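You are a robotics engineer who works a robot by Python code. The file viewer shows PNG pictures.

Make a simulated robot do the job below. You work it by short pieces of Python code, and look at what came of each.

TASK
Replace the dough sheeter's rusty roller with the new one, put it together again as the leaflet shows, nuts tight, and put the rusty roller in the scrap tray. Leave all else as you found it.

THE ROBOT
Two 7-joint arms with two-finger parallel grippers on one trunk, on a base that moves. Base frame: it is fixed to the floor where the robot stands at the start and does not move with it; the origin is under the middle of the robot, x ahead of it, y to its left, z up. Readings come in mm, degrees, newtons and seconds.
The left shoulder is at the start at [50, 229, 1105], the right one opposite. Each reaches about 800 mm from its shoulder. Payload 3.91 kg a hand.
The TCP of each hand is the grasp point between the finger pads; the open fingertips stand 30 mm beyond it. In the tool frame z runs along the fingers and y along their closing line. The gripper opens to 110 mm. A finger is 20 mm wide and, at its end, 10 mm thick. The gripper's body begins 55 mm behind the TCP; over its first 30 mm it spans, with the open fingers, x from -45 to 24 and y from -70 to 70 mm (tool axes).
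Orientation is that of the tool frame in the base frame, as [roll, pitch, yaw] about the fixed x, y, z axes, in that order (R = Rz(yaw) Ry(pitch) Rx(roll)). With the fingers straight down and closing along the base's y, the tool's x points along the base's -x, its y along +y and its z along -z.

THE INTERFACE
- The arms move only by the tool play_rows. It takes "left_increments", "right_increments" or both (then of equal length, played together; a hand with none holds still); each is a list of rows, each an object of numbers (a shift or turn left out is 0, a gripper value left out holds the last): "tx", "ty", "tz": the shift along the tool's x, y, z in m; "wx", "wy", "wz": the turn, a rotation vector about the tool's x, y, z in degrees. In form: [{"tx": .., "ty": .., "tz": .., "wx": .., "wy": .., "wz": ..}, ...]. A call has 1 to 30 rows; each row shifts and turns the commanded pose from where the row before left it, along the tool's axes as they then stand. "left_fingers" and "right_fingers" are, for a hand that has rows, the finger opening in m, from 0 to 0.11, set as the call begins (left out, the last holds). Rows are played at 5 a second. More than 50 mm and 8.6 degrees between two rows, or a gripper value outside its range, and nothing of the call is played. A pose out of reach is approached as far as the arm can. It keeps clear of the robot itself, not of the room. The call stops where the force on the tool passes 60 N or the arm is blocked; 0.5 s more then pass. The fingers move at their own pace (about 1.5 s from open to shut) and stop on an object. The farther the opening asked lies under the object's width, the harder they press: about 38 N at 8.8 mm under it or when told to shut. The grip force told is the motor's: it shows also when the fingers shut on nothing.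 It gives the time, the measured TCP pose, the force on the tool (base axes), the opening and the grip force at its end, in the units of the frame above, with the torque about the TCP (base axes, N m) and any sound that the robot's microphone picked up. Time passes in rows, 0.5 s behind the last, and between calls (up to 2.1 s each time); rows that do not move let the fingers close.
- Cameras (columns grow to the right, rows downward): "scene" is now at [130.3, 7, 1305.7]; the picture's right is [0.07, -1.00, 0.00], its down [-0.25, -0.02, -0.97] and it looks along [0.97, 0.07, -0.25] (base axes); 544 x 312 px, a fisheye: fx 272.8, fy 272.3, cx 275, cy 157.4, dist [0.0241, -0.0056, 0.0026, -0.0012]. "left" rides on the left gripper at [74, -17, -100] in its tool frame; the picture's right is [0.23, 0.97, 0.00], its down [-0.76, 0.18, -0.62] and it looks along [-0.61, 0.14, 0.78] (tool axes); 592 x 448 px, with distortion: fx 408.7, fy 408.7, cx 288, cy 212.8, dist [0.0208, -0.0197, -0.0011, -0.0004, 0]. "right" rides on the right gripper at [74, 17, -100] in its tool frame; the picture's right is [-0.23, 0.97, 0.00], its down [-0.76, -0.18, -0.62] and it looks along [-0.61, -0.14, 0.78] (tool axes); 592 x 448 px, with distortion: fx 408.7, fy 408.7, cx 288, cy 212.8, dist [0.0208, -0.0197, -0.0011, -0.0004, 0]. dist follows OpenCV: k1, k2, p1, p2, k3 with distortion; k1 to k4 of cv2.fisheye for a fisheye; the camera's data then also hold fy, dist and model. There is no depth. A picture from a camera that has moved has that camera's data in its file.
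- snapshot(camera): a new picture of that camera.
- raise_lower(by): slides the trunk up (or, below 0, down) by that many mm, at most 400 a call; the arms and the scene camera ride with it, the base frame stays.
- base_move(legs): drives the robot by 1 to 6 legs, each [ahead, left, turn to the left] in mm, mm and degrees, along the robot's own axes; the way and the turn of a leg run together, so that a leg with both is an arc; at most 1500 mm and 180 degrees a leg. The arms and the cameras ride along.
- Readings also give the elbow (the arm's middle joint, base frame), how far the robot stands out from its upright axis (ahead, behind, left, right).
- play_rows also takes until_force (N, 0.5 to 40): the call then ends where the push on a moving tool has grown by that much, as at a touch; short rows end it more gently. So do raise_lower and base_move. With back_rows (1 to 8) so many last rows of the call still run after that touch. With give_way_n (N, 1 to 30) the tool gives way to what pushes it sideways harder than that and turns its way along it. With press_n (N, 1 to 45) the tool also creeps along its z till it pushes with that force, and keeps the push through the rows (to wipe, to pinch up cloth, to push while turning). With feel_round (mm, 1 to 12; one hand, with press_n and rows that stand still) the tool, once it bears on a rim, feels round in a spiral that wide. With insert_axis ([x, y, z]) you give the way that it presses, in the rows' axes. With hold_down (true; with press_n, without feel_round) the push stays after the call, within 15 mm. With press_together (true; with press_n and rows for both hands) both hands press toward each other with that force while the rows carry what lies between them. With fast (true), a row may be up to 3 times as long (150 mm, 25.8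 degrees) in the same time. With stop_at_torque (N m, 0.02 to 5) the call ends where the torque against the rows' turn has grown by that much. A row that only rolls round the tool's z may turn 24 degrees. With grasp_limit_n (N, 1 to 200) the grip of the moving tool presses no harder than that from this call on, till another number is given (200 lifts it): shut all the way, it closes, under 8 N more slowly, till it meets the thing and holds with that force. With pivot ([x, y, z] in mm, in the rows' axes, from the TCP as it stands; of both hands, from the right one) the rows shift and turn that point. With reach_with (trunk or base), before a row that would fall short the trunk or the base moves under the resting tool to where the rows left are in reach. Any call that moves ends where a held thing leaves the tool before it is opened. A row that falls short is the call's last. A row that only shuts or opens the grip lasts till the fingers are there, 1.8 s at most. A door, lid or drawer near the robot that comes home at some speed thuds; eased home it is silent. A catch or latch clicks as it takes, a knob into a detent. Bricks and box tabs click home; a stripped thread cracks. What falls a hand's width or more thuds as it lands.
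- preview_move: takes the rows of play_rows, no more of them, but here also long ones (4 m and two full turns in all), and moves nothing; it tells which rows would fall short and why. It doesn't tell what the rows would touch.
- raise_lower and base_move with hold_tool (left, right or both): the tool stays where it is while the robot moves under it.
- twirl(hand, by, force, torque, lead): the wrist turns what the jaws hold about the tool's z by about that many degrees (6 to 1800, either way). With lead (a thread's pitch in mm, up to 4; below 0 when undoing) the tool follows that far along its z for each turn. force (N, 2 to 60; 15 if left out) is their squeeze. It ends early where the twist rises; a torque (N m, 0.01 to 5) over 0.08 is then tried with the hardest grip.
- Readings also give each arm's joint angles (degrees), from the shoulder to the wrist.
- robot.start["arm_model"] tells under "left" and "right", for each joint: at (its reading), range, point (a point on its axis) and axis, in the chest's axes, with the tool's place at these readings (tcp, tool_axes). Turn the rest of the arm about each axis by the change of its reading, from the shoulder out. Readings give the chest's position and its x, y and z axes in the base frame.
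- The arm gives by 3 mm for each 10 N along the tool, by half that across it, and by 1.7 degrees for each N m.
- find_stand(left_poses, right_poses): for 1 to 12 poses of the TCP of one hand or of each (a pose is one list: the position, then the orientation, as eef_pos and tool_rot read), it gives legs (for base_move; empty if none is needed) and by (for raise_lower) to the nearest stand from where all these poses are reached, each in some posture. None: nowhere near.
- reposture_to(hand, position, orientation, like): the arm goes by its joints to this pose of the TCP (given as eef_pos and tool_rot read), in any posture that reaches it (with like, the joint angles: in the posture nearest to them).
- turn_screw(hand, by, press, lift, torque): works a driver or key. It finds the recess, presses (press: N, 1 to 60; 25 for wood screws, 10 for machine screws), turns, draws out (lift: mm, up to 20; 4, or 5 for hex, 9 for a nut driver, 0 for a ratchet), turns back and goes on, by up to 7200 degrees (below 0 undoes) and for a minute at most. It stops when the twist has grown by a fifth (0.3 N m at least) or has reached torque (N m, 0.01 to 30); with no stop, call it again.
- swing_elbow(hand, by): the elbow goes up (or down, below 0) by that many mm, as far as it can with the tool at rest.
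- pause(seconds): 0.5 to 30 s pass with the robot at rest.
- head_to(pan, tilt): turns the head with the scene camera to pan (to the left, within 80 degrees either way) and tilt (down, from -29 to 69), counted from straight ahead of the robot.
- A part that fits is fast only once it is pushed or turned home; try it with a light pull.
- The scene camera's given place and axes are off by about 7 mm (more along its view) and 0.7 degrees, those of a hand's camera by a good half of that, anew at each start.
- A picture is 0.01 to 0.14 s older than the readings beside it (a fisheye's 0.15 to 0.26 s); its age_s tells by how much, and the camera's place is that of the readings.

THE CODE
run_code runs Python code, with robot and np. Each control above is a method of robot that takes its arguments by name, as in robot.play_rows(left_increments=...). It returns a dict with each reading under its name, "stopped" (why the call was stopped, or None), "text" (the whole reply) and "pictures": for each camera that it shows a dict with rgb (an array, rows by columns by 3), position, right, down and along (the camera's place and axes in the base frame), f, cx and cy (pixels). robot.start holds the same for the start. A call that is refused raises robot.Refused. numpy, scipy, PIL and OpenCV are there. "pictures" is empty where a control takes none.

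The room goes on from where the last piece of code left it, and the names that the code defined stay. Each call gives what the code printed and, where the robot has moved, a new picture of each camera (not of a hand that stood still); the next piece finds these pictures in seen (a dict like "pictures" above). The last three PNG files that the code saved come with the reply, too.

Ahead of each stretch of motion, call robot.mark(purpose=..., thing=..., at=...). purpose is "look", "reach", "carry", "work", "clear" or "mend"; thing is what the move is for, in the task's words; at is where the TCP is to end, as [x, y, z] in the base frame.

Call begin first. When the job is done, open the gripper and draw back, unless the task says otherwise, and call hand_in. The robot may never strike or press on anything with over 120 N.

Request:
begin()

```text
The code runs in /workdir/runs/start0.
clock: 0.0
left_eef_pos: [392.9, 135.3, 1138.7]
left_tool_rot: [180.0, 0.0, -180.0]
left_wrist_force: [-0.6, 0.2, 0.6]
left_ft_torque: [0.0, -0.03, 0.0]
left_opening: 110.0
left_grip_force: 0.1
left_joint angles: [110.3, 34.9, -73.6, 100.5, -66.7, 113.3, -106.9]
left_elbow: [296.4, 388.4, 1201.3]
right_eef_pos: [326.2, -133.1, 1121.1]
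right_tool_rot: [179.9, 0.0, -180.0]
right_wrist_force: [-0.4, 0.6, 0.1]
right_ft_torque: [-0.02, 0.01, 0.01]
right_opening: 110.0
right_grip_force: 0.1
right_joint angles: [103.7, 36.7, -63.1, 115.8, -62.5, 115.2, -91.9]
right_elbow: [298.1, -398.6, 1177.2]
trunk travel left (down, up): [-325.0, 178.0]
robot x, y, heading: [-2.0, 0.8, 0.1]
stands out: [439.0, 295.0, 457.0, 469.0]
chest position: [0.3, 0.1, 1106.0]
chest axes: [[1.0, 0.0, 0.0], [0.0, 1.0, 0.0], [0.0, 0.0, 1.0]]
head pan, tilt: [3.9, 14.7]
at 0 s; pictures: scene, right, left
```

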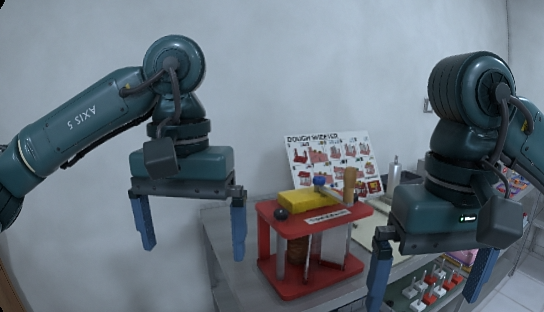

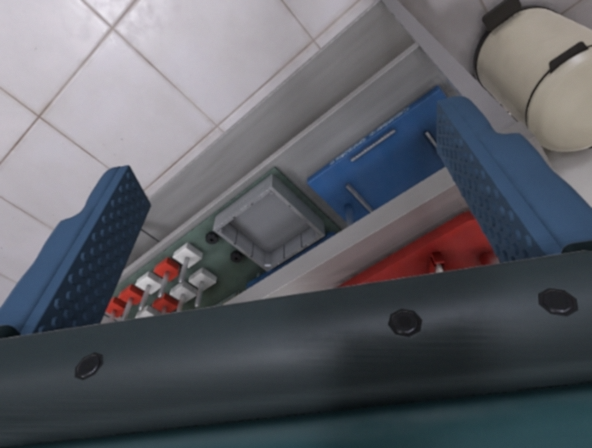

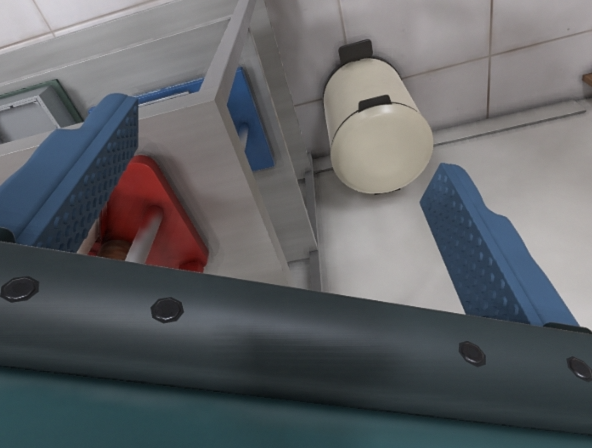

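```python
from PIL import Image
import cv2, json
print(robot.start.keys())
for k,v in robot.start['pictures'].items():
    print(k,{a:(b if a!='rgb' else b.shape) for a,b in v.items()})
print(robot.start['arm_model'])
def save(p,name,box=None,s=3):
    im=Image.fromarray(p['rgb'] if isinstance(p,dict) else p)
    if box: im=im.crop(box)
    im=im.resize((int(im.width*s),int(im.height*s)),Image.LANCZOS); im.save(name)
save(robot.start['pictures']['scene'],'a.png',(200,110,544,312),4)
```

```text
dict_keys(['stopped', 'text', 'clock', 'left_eef_pos', 'left_tool_rot', 'left_wrist_force', 'left_ft_torque', 'left_opening', 'left_grip_force', 'left_joint angles', 'left_elbow', 'right_eef_pos', 'right_tool_rot', 'right_wrist_force', 'right_ft_torque', 'right_opening', 'right_grip_force', 'right_joint angles', 'right_elbow', 'trunk travel left (down, up)', 'robot x, y, heading', 'stands out', 'chest position', 'chest axes', 'head pan, tilt', 'pictures', 'arm_model'])
scene {'position': array([ 130.3,    7. , 1305.7]), 'right': array([ 0.0686, -0.9976,  0.    ]), 'down': array([-0.2525, -0.0174, -0.9675]), 'along': array([ 0.9652,  0.0664, -0.253 ]), 'f': 272.8, 'cx': 275.0, 'cy': 157.4, 'fy': 272.3, 'dist': array([ 0.0241, -0.0056,  0.0026, -0.0012]), 'model': 'fisheye', 'age_s': 0.199, 'rgb': (312, 544, 3)}
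right {'position': array([ 253.1, -115. , 1221.7]), 'right': array([0.228 , 0.9737, 0.0014]), 'down': array([ 0.7602, -0.1789,  0.6245]), 'along': array([ 0.6084, -0.1413, -0.781 ]), 'f': 408.7, 'cx': 288.0, 'cy': 212.8, 'fy': 408.7, 'dist': array([ 0.0208, -0.0197, -0.0011, -0.0004,  0.    ]), 'model': 'radial', 'age_s': 0.044, 'rgb': (448, 592, 3)}
left {'position': array([ 320. ,  119.1, 1239.5]), 'right': array([-2.263e-01,  9.740e-01, -3.000e-04]), 'down': array([0.7623, 0.1773, 0.6225]), 'along': array([ 0.6065,  0.1407, -0.7826]), 'f': 408.7, 'cx': 288.0, 'cy': 212.8, 'fy': 408.7, 'dist': array([ 0.0208, -0.0197, -0.0011, -0.0004,  0.    ]), 'model': 'radial', 'age_s': 0.023, 'rgb': (448, 592, 3)}
{'left': {'at': [110.32, 34.87, -73.56, 100.53, -66.7, 113.29, -106.94], 'range': [[-66.0, 170.0], [-23.0, 147.0], [-147.0, 147.0], [2.0, 144.0], [-164.0, 164.0], [-115.0, 115.0], [-172.0, 172.0]], 'point': [[50.0, 164.6, 0.0], [50.0, 229.0, 0.0], [121.6, 282.2, 26.5], [296.8, 390.5, 97.5], [339.2, 314.5, 142.7], [394.0, 135.4, 223.5], [394.0, 135.4, 168.5]], 'axis': [[0.0, -1.0, 0.0], [-0.3473, 0.0, 0.9378], [-0.7694, -0.5717, -0.285], [0.4848, -0.2321, -0.8433], [-0.2683, 0.8782, -0.396], [0.9563, 0.2923, 0.0003], [-0.0004, 0.0006, 1.0]], 'slides': [False, False, False, False, False, False, False], 'tcp': [394.0, 135.3, 33.5], 'tool_axes': [[-1.0, -0.001, -0.0004], [-0.001, 1.0, -0.0006], [0.0004, -0.0006, -1.0]]}, 'right': {'at': [103.68, 36.68, -63.06, 115.83, -62.53, 115.16, -91.86], 'range': [[-66.0, 170.0], [-23.0, 147.0], [-147.0, 147.0], [2.0, 144.0], [-164.0, 164.0], [-115.0, 115.0], [-172.0, 172.0]], 'point': [[50.0, -164.6, 0.0], [50.0, -229.0, 0.0], [122.5, -284.6, 17.6], [299.8, -399.9, 70.1], [320.2, -317.6, 119.4], [326.3, -133.3, 206.5], [326.3, -133.2,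 151.5]], 'axis': [[0.0, -1.0, 0.0], [0.2365, 0.0, -0.9716], [0.7792, -0.5973, 0.1897], [-0.4738, -0.3633, 0.8022], [0.0298, 0.9038, 0.4269], [-0.9995, 0.0331, -0.0002], [0.0003, 0.0019, -1.0]], 'slides': [False, False, False, False, False, False, False], 'tcp': [326.4, -132.9, 16.5], 'tool_axes': [[-1.0, 0.0006, -0.0003], [0.0006, 1.0, 0.0019], [0.0003, 0.0019, -1.0]]}}
at 0 s; pictures: a.png
```

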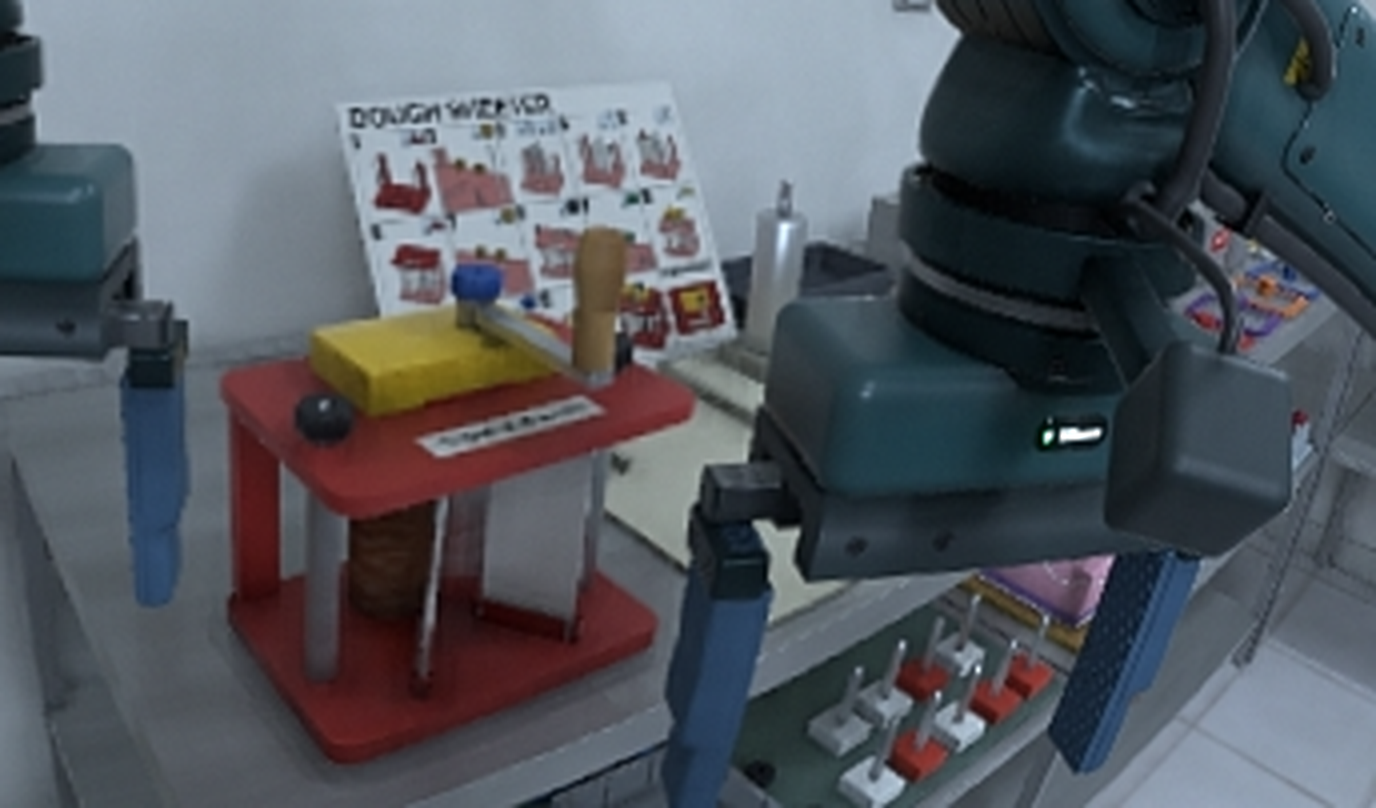

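```python
from scipy.spatial.transform import Rotation as Rot
np.set_printoptions(precision=1,suppress=True,linewidth=150)
def Kof(p): return np.array([[p['f'],0,p['cx']],[0,p.get('fy',p['f']),p['cy']],[0,0,1.]])
def Rc(p): return np.array([p['right'],p['down'],p['along']])
def ray(p,u,v):
    pt=np.array([[[u,v]]],float)
    if p['model']=='fisheye': n=cv2.fisheye.undistortPoints(pt,Kof(p),np.array(p['dist'],float))[0,0]
    else: n=cv2.undistortPoints(pt,Kof(p),np.array(p['dist'],float))[0,0]
    d=Rc(p).T@np.array([n[0],n[1],1.]); return d/np.linalg.norm(d)
def proj(p,X):
    X=np.atleast_2d(np.array(X,float)); c=(X-p['position'])@Rc(p).T
    if p['model']=='fisheye': o=cv2.fisheye.projectPoints(c.reshape(-1,1,3),np.zeros(3),np.zeros(3),Kof(p),np.array(p['dist'],float))[0]
    else: o=cv2.projectPoints(c.reshape(-1,1,3),np.zeros(3),np.zeros(3),Kof(p),np.array(p['dist'],float))[0]
    return o.reshape(-1,2)
def onz(p,u,v,z):
    d=ray(p,u,v); return p['position']+d*(z-p['position'][2])/d[2]
def tri(obs):
    A=np.zeros((3,3));b=np.zeros(3)
    for p,u,v in obs:
        d=ray(p,u,v);M=np.eye(3)-np.outer(d,d);A+=M;b+=M@p['position']
    X=np.linalg.solve(A,b)
    return X,[float(np.linalg.norm(np.cross(ray(p,u,v),X-p['position']))) for p,u,v in obs]
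P={'s0':robot.start['pictures']['scene'],'l0':robot.start['pictures']['left'],'r0':robot.start['pictures']['right']}
robot.mark(purpose='look',thing='dough sheeter and bench',at=[326,-133,1121])
r=robot.head_to(pan=-28,tilt=30)
print(r['text'])
```

```text
clock: 1.4
left_eef_pos: [392.9, 135.3, 1138.7]
left_tool_rot: [180.0, 0.0, -180.0]
left_wrist_force: [0.0, -0.1, -0.1]
left_ft_torque: [0.02, 0.02, 0.05]
left_opening: 110.0
left_grip_force: 0.2
left_joint angles: [110.3, 34.9, -73.6, 100.5, -66.7, 113.3, -106.9]
left_elbow: [296.4, 388.4, 1201.3]
right_eef_pos: [326.2, -133.1, 1121.1]
right_tool_rot: [179.9, 0.0, -180.0]
right_wrist_force: [-0.6, 0.5, -0.2]
right_ft_torque: [-0.03, 0.01, -0.02]
right_opening: 110.0
right_grip_force: 0.0
right_joint angles: [103.7, 36.7, -63.1, 115.8, -62.5, 115.2, -91.9]
right_elbow: [298.1, -398.6, 1177.2]
trunk travel left (down, up): [-325.0, 178.0]
robot x, y, heading: [-2.0, 0.8, 0.1]
stands out: [439.0, 295.0, 457.0, 469.0]
chest position: [0.3, 0.1, 1106.0]
chest axes: [[1.0, 0.0, 0.0], [0.0, 1.0, 0.0], [0.0, 0.0, 1.0]]
head pan, tilt: [-28.0, 30.0]
at 1 s; pictures: scene
```

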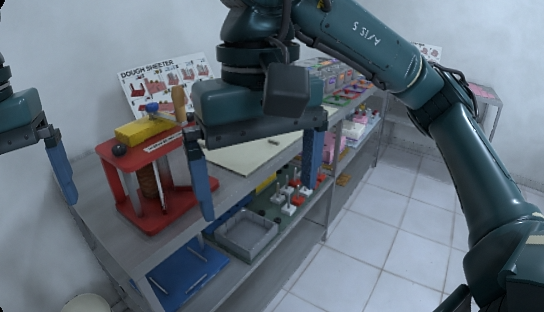

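```python
P['s1']=seen['scene']
save(P['s1'],'a.png',(60,30,400,312),4)
save(P['l0'],'b.png',(0,0,400,320),3)
save(P['r0'],'c.png',(100,0,592,340),3)
```

```text
at 1 s; pictures: a.png, b.png, c.png
```

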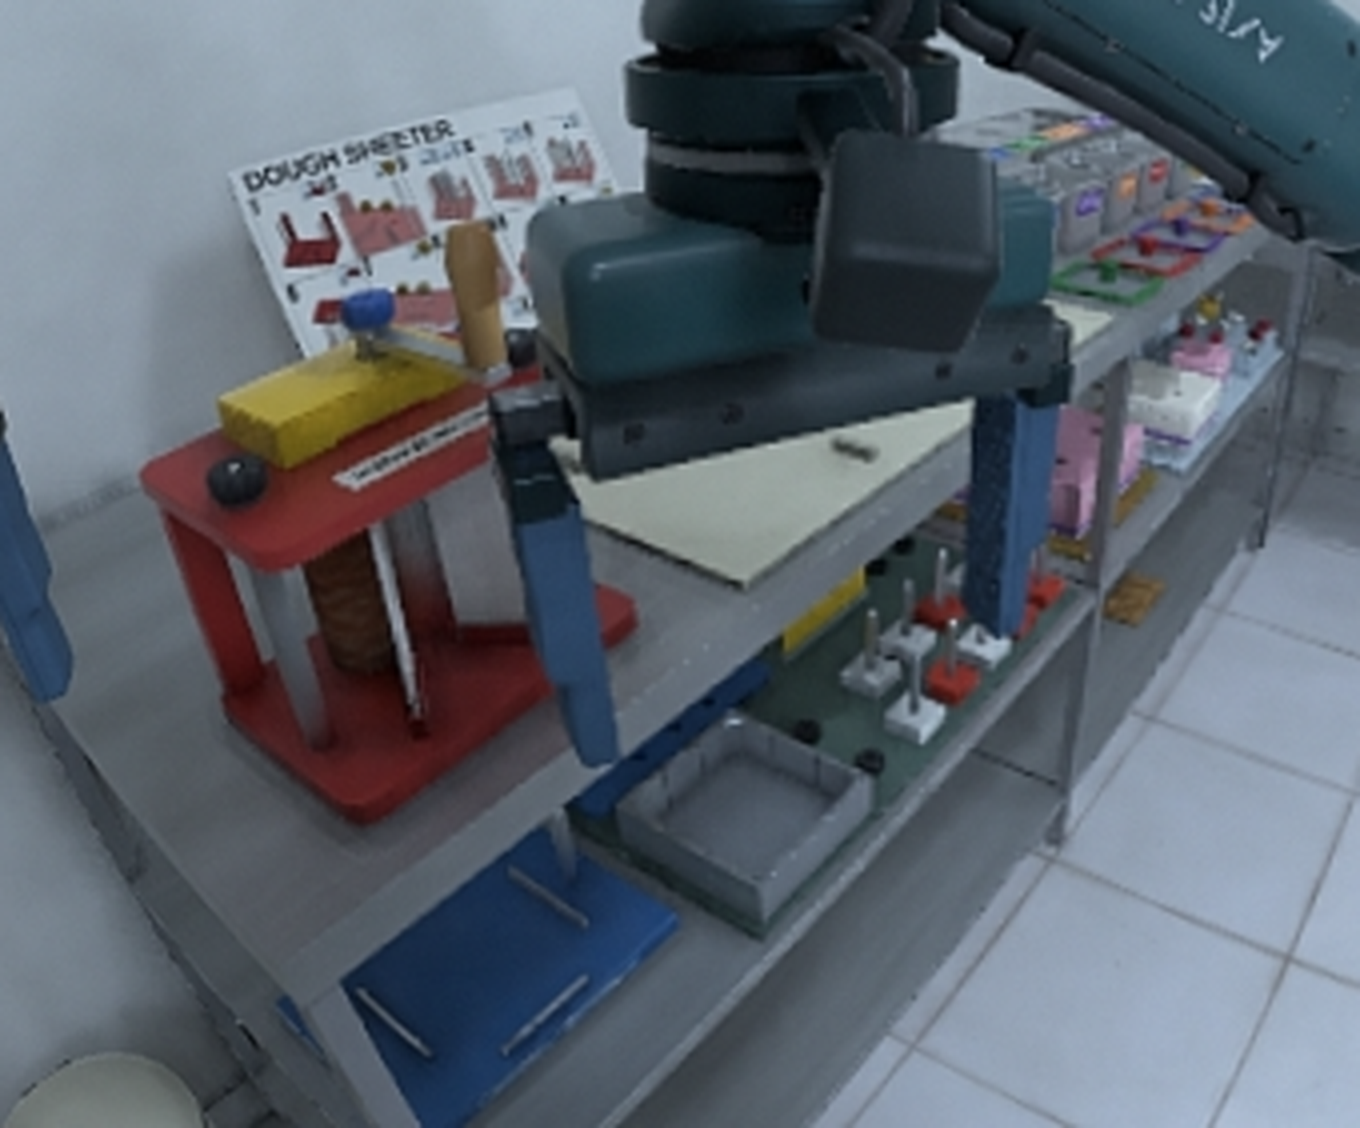

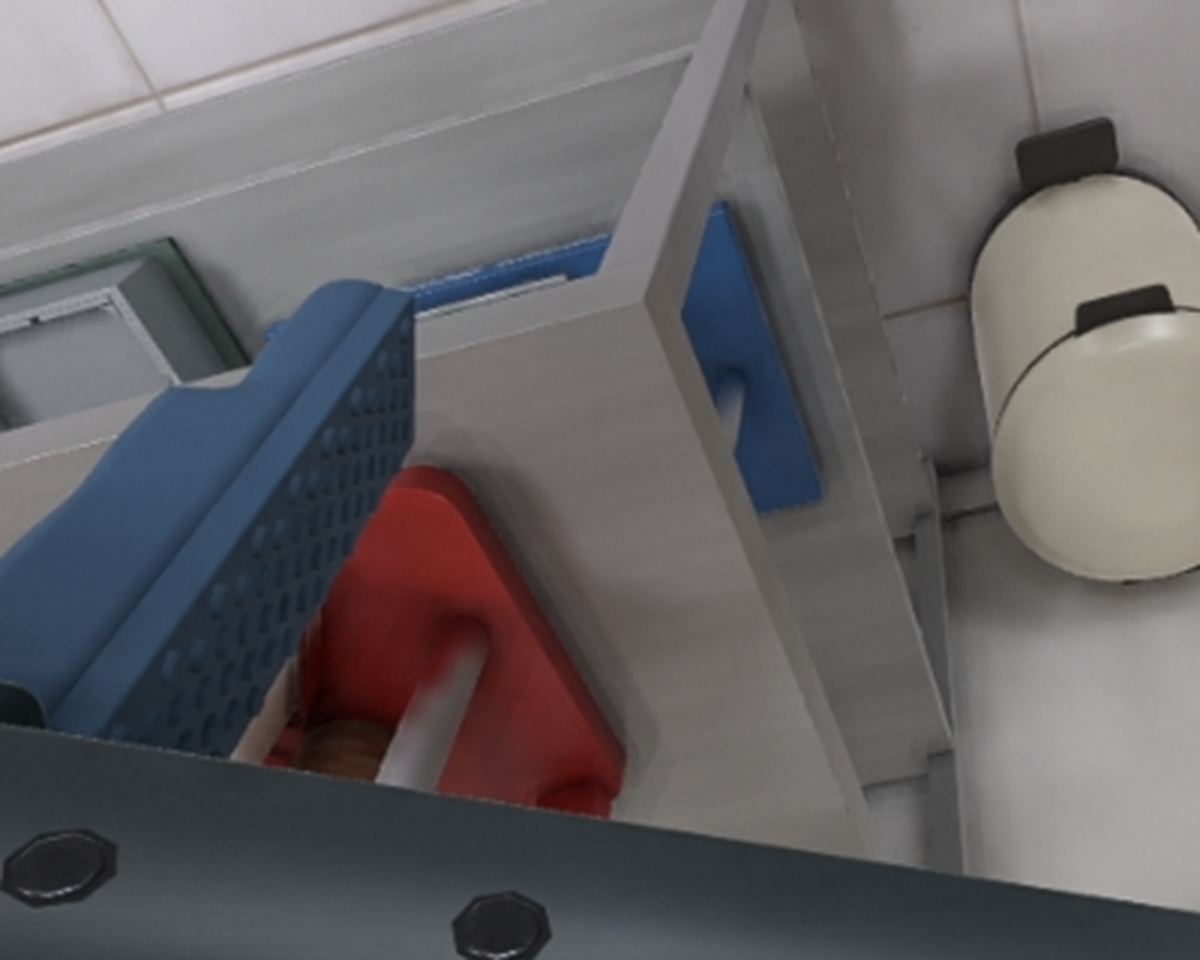

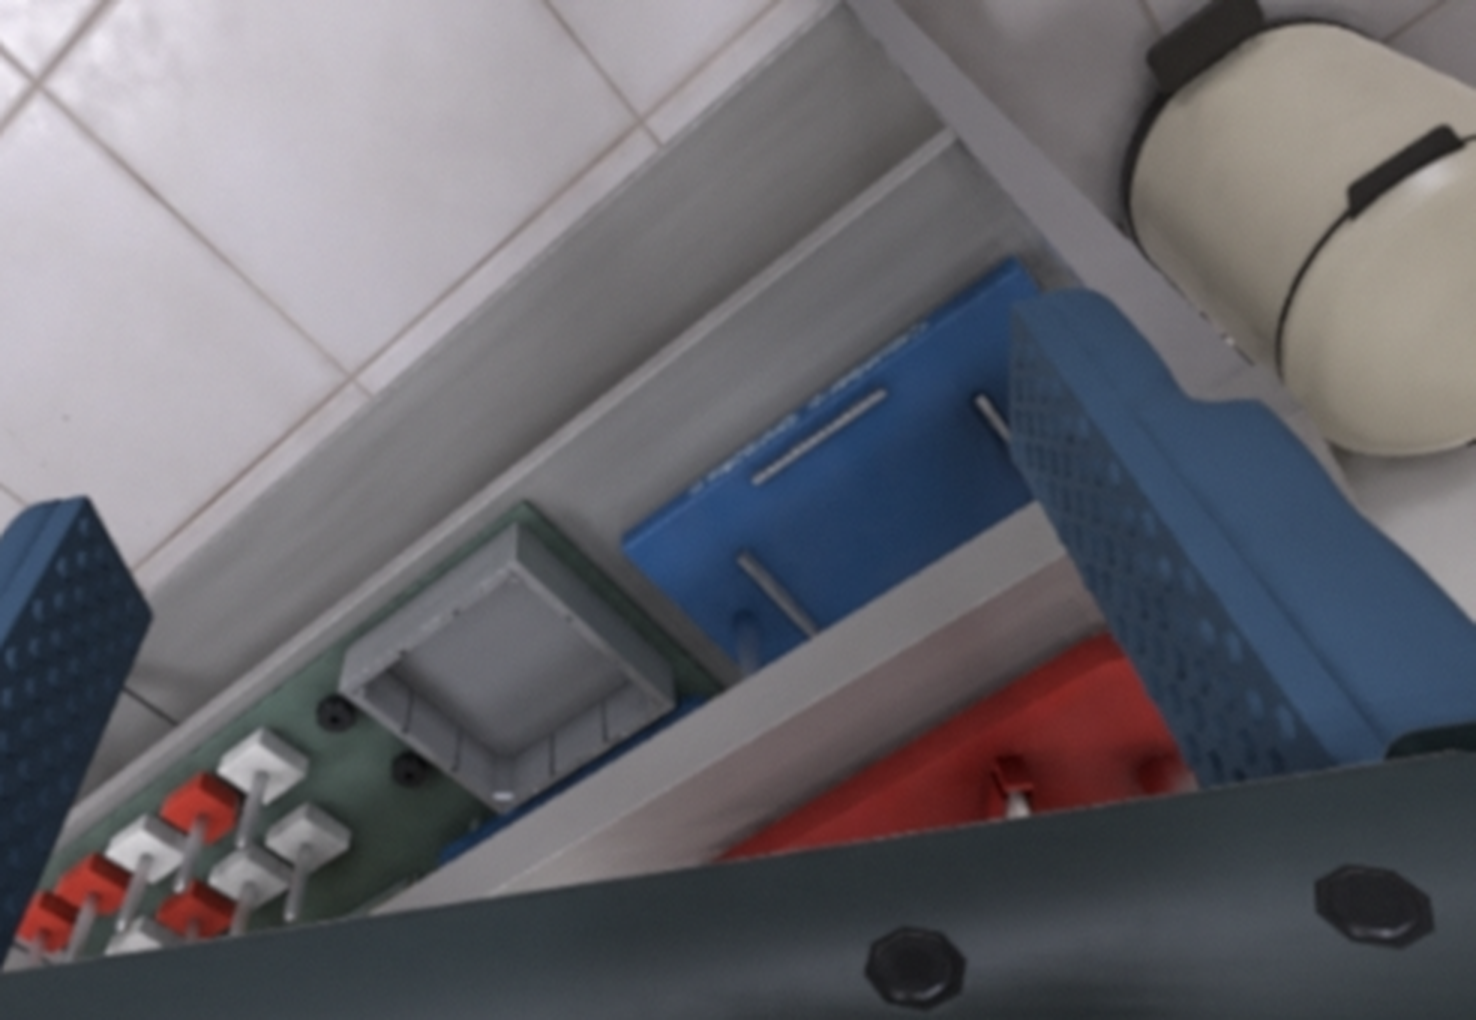

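```python
def c(box,s,x,y): return (box[0]+(x+0.5)/s-0.5, box[1]+(y+0.5)/s-0.5)
b1=(60,30);
X,e=tri([(P['s1'],*c(b1,4,288,985)),(P['l0'],*c((0,0),3,643,302))]);print('corner',X,e)
z=X[2]
for n,q in dict(edge1=(600,770),edge2=(970,440),matFL=(745,586),matR=(1110,318),shFL=(360,822),shFR=(638,630),shBL=(225,722),pin=(855,450)).items():
    print(n,onz(P['s1'],*c(b1,4,*q),z))
print(onz(P['l0'],*c((0,0),3,0,468),z),onz(P['l0'],*c((0,0),3,850,820),z))
print(onz(P['r0'],*c((100,0),3,1060,560),z),onz(P['r0'],*c((100,0),3,500,890),z))
b0=(200,110)
for n,q in dict(roller=(775,350),tray=(800,290),leafBR=(738,345),shFL=(340,762),shFR=(655,645)).items():
    print(n,onz(P['s0'],*c(b0,4,*q),z))
```

```text
corner [513.2  80.6 823.6] [2.6249961970548923, 2.6249961970548985]
edge1 [ 608.2 -128.4  823.6]
edge2 [ 882.2 -569.8  823.6]
matFL [ 753.2 -286.2  823.6]
matR [1092.8 -917.6  823.6]
shFL [624.3  21.6 823.6]
shFR [ 736.5 -196.   823.6]
shBL [760.5 105.9 823.6]
pin [ 914.3 -463.9  823.6]
[ 635.9 -152.2  823.6] [754.4 212.4 823.6]
[569.1  12.3 823.6] [ 711.1 -254.8  823.6]
roller [1273.  -469.9  823.6]
tray [1482.9 -582.1  823.6]
leafBR [1289.4 -428.2  823.6]
shFL [621.1  17.7 823.6]
shFR [ 736.8 -198.2  823.6]
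at 1 s; pictures: none, as the robot has not moved
```

```python
th=np.radians(28.5)
C=np.array([513.,81]);av=np.array([np.cos(th),np.sin(th)]);bv=np.array([-np.sin(th),np.cos(th)])
T=C-400*av-420*bv
d=T-np.array([-2,0.8]);h=th/2
leg=np.array([[np.cos(h),np.sin(h)],[-np.sin(h),np.cos(h)]])@d/(np.sin(h)/h)
print(T,leg)
robot.mark(purpose='reach',thing='dough sheeter',at=[float(T[0]+393*av[0]+135*bv[0]),float(T[1]+393*av[1]+135*bv[1]),1305])
r=robot.raise_lower(by=170);print(r['stopped'])
P['s2']=robot.snapshot(camera='scene')['pictures']['scene']
r=robot.base_move(legs=[[float(leg[0]),float(leg[1]),28.4]])
print(r['stopped'])
r=robot.head_to(pan=0,tilt=42)
print(r['text'])
```

```text
[ 361.9 -479. ] [ 237.  -560.3]
None
None
clock: 10.7
left_eef_pos: [646.9, -185.7, 1308.5]
left_tool_rot: [180.0, 0.0, -152.0]
left_wrist_force: [0.4, 0.5, 0.2]
left_ft_torque: [-0.02, -0.05, 0.0]
left_opening: 110.0
left_grip_force: 0.1
left_joint angles: [110.5, 34.8, -73.5, 100.3, -66.6, 113.4, -107.0]
left_elbow: [441.5, -4.0, 1371.8]
right_eef_pos: [712.8, -453.9, 1291.0]
right_tool_rot: [180.0, 0.0, -152.1]
right_wrist_force: [0.0, 0.3, 0.3]
right_ft_torque: [-0.03, -0.01, 0.0]
right_opening: 110.0
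right_grip_force: 0.0
right_joint angles: [103.9, 36.7, -63.2, 115.7, -62.4, 115.2, -92.0]
right_elbow: [814.3, -705.0, 1344.4]
trunk travel left (down, up): [-494.0, 9.0]
robot x, y, heading: [361.8, -490.0, 28.1]
stands out: [439.0, 295.0, 457.0, 469.0]
chest position: [361.3, -488.6, 1274.0]
chest axes: [[0.8838, 0.4679, 0.0], [-0.4679, 0.8838, 0.0], [0.0, 0.0, 1.0]]
head pan, tilt: [-0.1, 42.0]
at 11 s; pictures: scene, right, left
```

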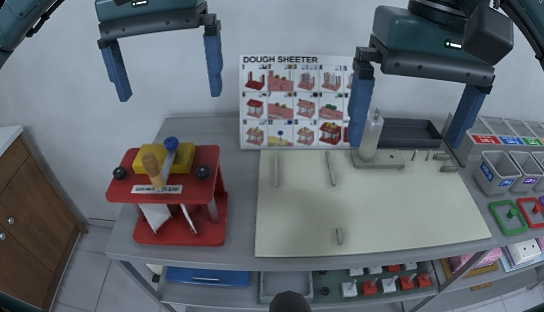

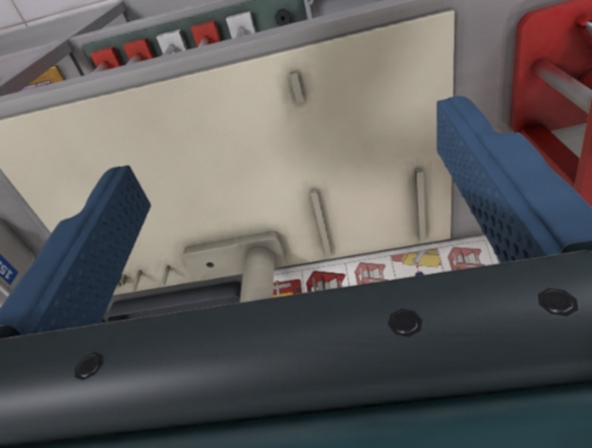

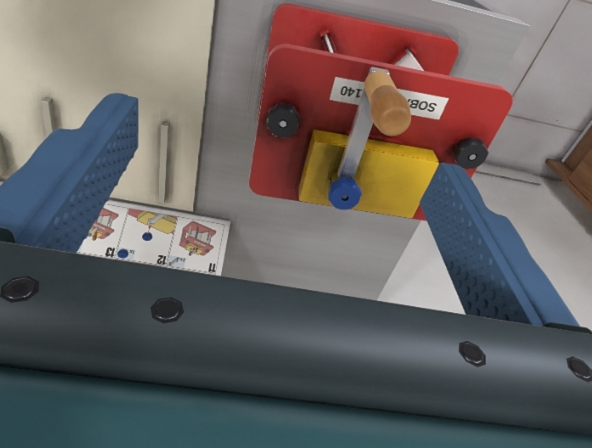

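```python
P['s3']=seen['scene'];P['l3']=seen['left'];P['r3']=seen['right']
def stack(cam,n=8):
    ps=[robot.snapshot(camera=cam)['pictures'][cam] for i in range(n)]
    p=dict(ps[-1]);p['rgb']=np.mean([q['rgb'].astype(float) for q in ps],0).round().astype(np.uint8);return p
P['s3']=stack('scene');P['l3']=stack('left');P['r3']=stack('right')
save(P['s3'],'a.png',(230,48,370,158),9)
save(P['s3'],'b.png',(95,100,500,270),3.6)
save(P['l3'],'c.png',(230,0,540,240),4.5)
```

```text
at 11 s; pictures: a.png, b.png, c.png
```

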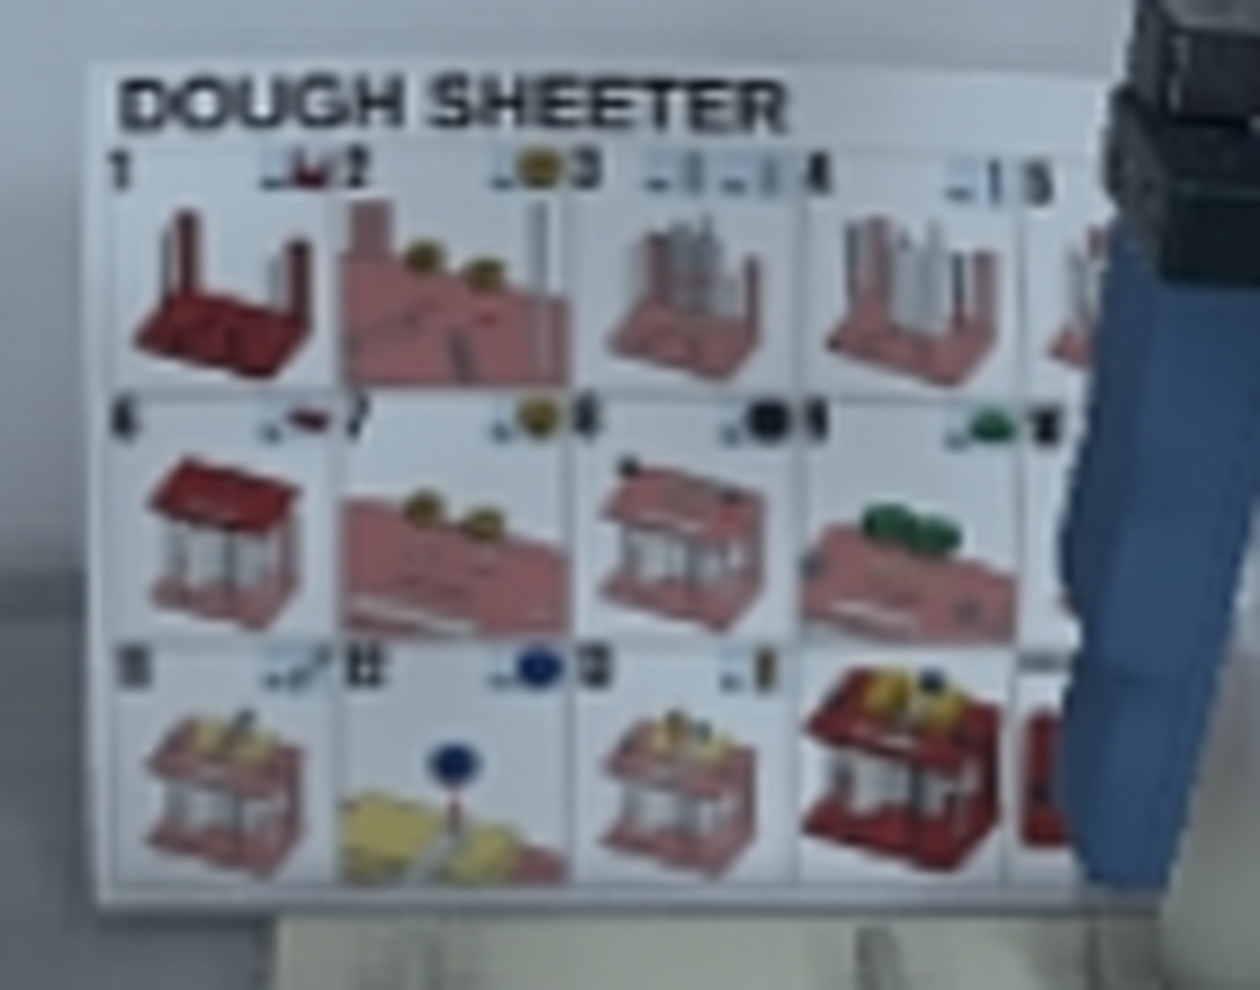

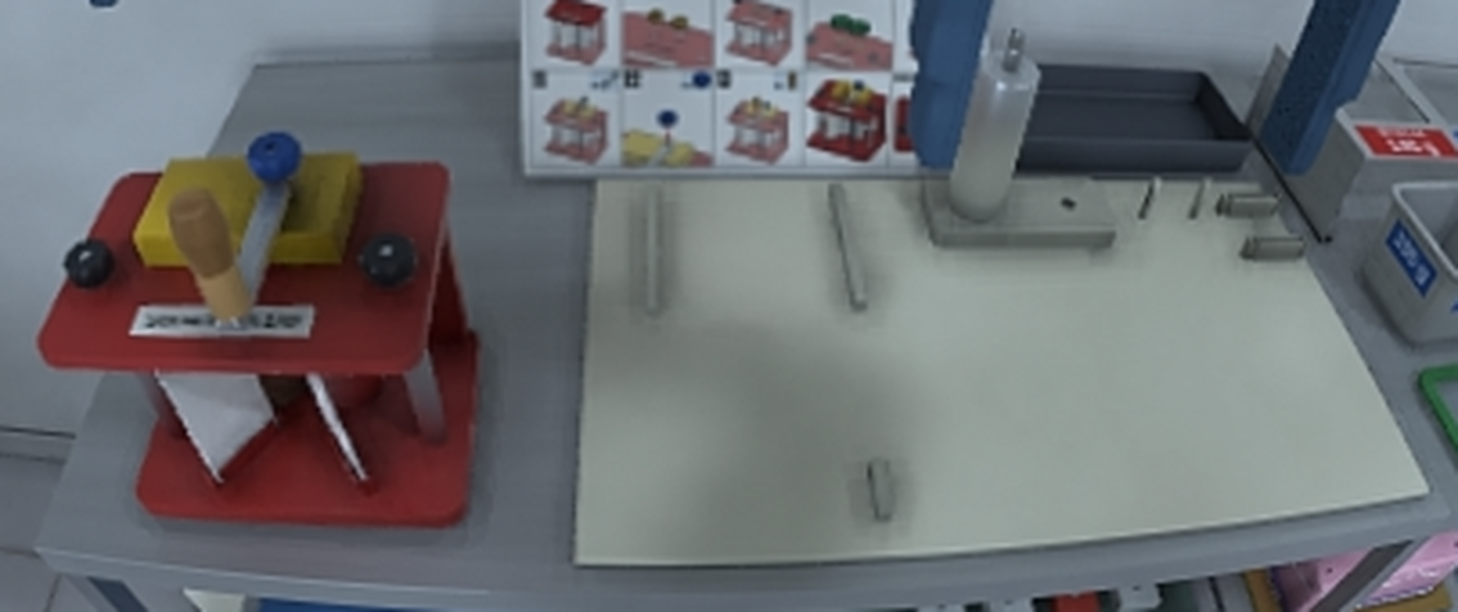

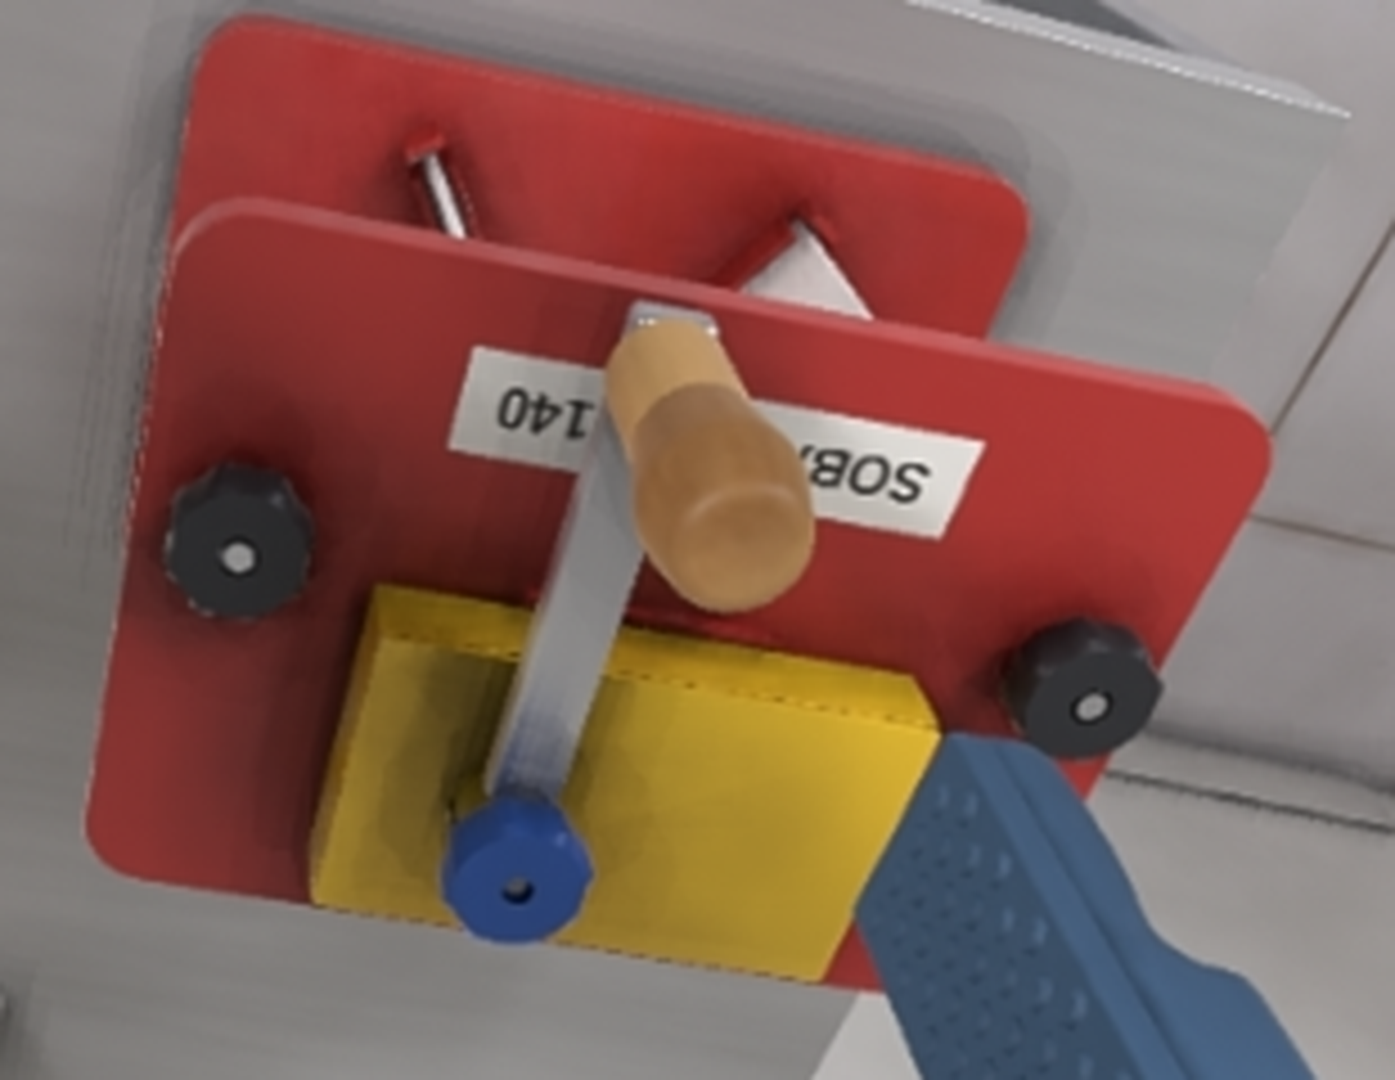

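```python
HW=np.radians(28.1);OW=np.array([361.8,-490.,0])
RW=Rot.from_euler('z',HW).as_matrix()
def toB(x): return RW@np.array(x,float)+OW
def toW(x): return RW.T@(np.array(x,float)-OW)
def picW(p):
    if p.get('W'): return p
    q=dict(p);q['position']=toW(p['position'])
    for k in('right','down','along'): q[k]=RW.T@p[k]
    q['W']=True;return q
for k in P: P[k]=picW(P[k])
bs=(95,100);bl=(230,0)
pairs=dict(blue=((274,150),(517,888)),nutR=((388,258),(238,557)),nutL=((88,262),(1092,706)),grip=((195,203),(738,530)),
 covFR=((345,240),(378,634)),covFL=((135,240),(940,730)),covBR=((360,155),(314,905)),covBL=((170,160),(822,980)),
 labFR=((309,337),(473,346)),labFL=((130,335),(986,442)),labBR=((314,306),(448,448)),labBL=((140,306),(943,538)),corner=((38,547),(1350,115)))
for n,(a,b) in pairs.items():
    X,e=tri([(P['s3'],*c(bs,3.6,*a)),(P['l3'],*c(bl,4.5,*b))]);print(n,X,np.array(e))
print('corner',tri([(P['s1'],*c(b1,4,288,985)),(P['l0'],*c((0,0),3,643,302)),(P['l3'],*c(bl,4.5,1350,115))]))
save(P['r3'],'a.png',(60,0,540,330),3)
save(P['l3'],'b.png',(0,60,300,300),4)
save(P['s3'],'c.png',(330,95,490,185),9)
```

```text
blue [ 536.1  218.4 1094.8] [6.4 6.4]
nutR [ 499.   150.2 1045.3] [5.3 5.3]
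nutL [ 484.8  337.5 1056.5] [6.3 6.3]
grip [ 424.6  209.2 1154.9] [6.7 6.7]
covFR [ 510.   181.  1047.7] [8.5 8.5]
covFL [ 493.3  303.3 1066.1] [6. 6.]
covBR [ 582.7  185.9 1051.4] [7.4 7.4]
covBL [ 561.5  304.9 1069.9] [6.3 6.3]
labFR [ 445.8  186.7 1038.7] [5.6 5.6]
labFL [ 438.2  292.8 1045.9] [6. 6.]
labBR [ 466.9  188.  1040.4] [5.3 5.3]
labBL [ 459.5  293.7 1046.6] [5.7 5.7]
corner [387.1 432.  869.4] [6.6 6.6]
corner (array([385.3, 441.5, 854.3]), [10.181312989924473, 5.409034347189193, 5.8046812908769105])
at 11 s; pictures: a.png, b.png, c.png
```

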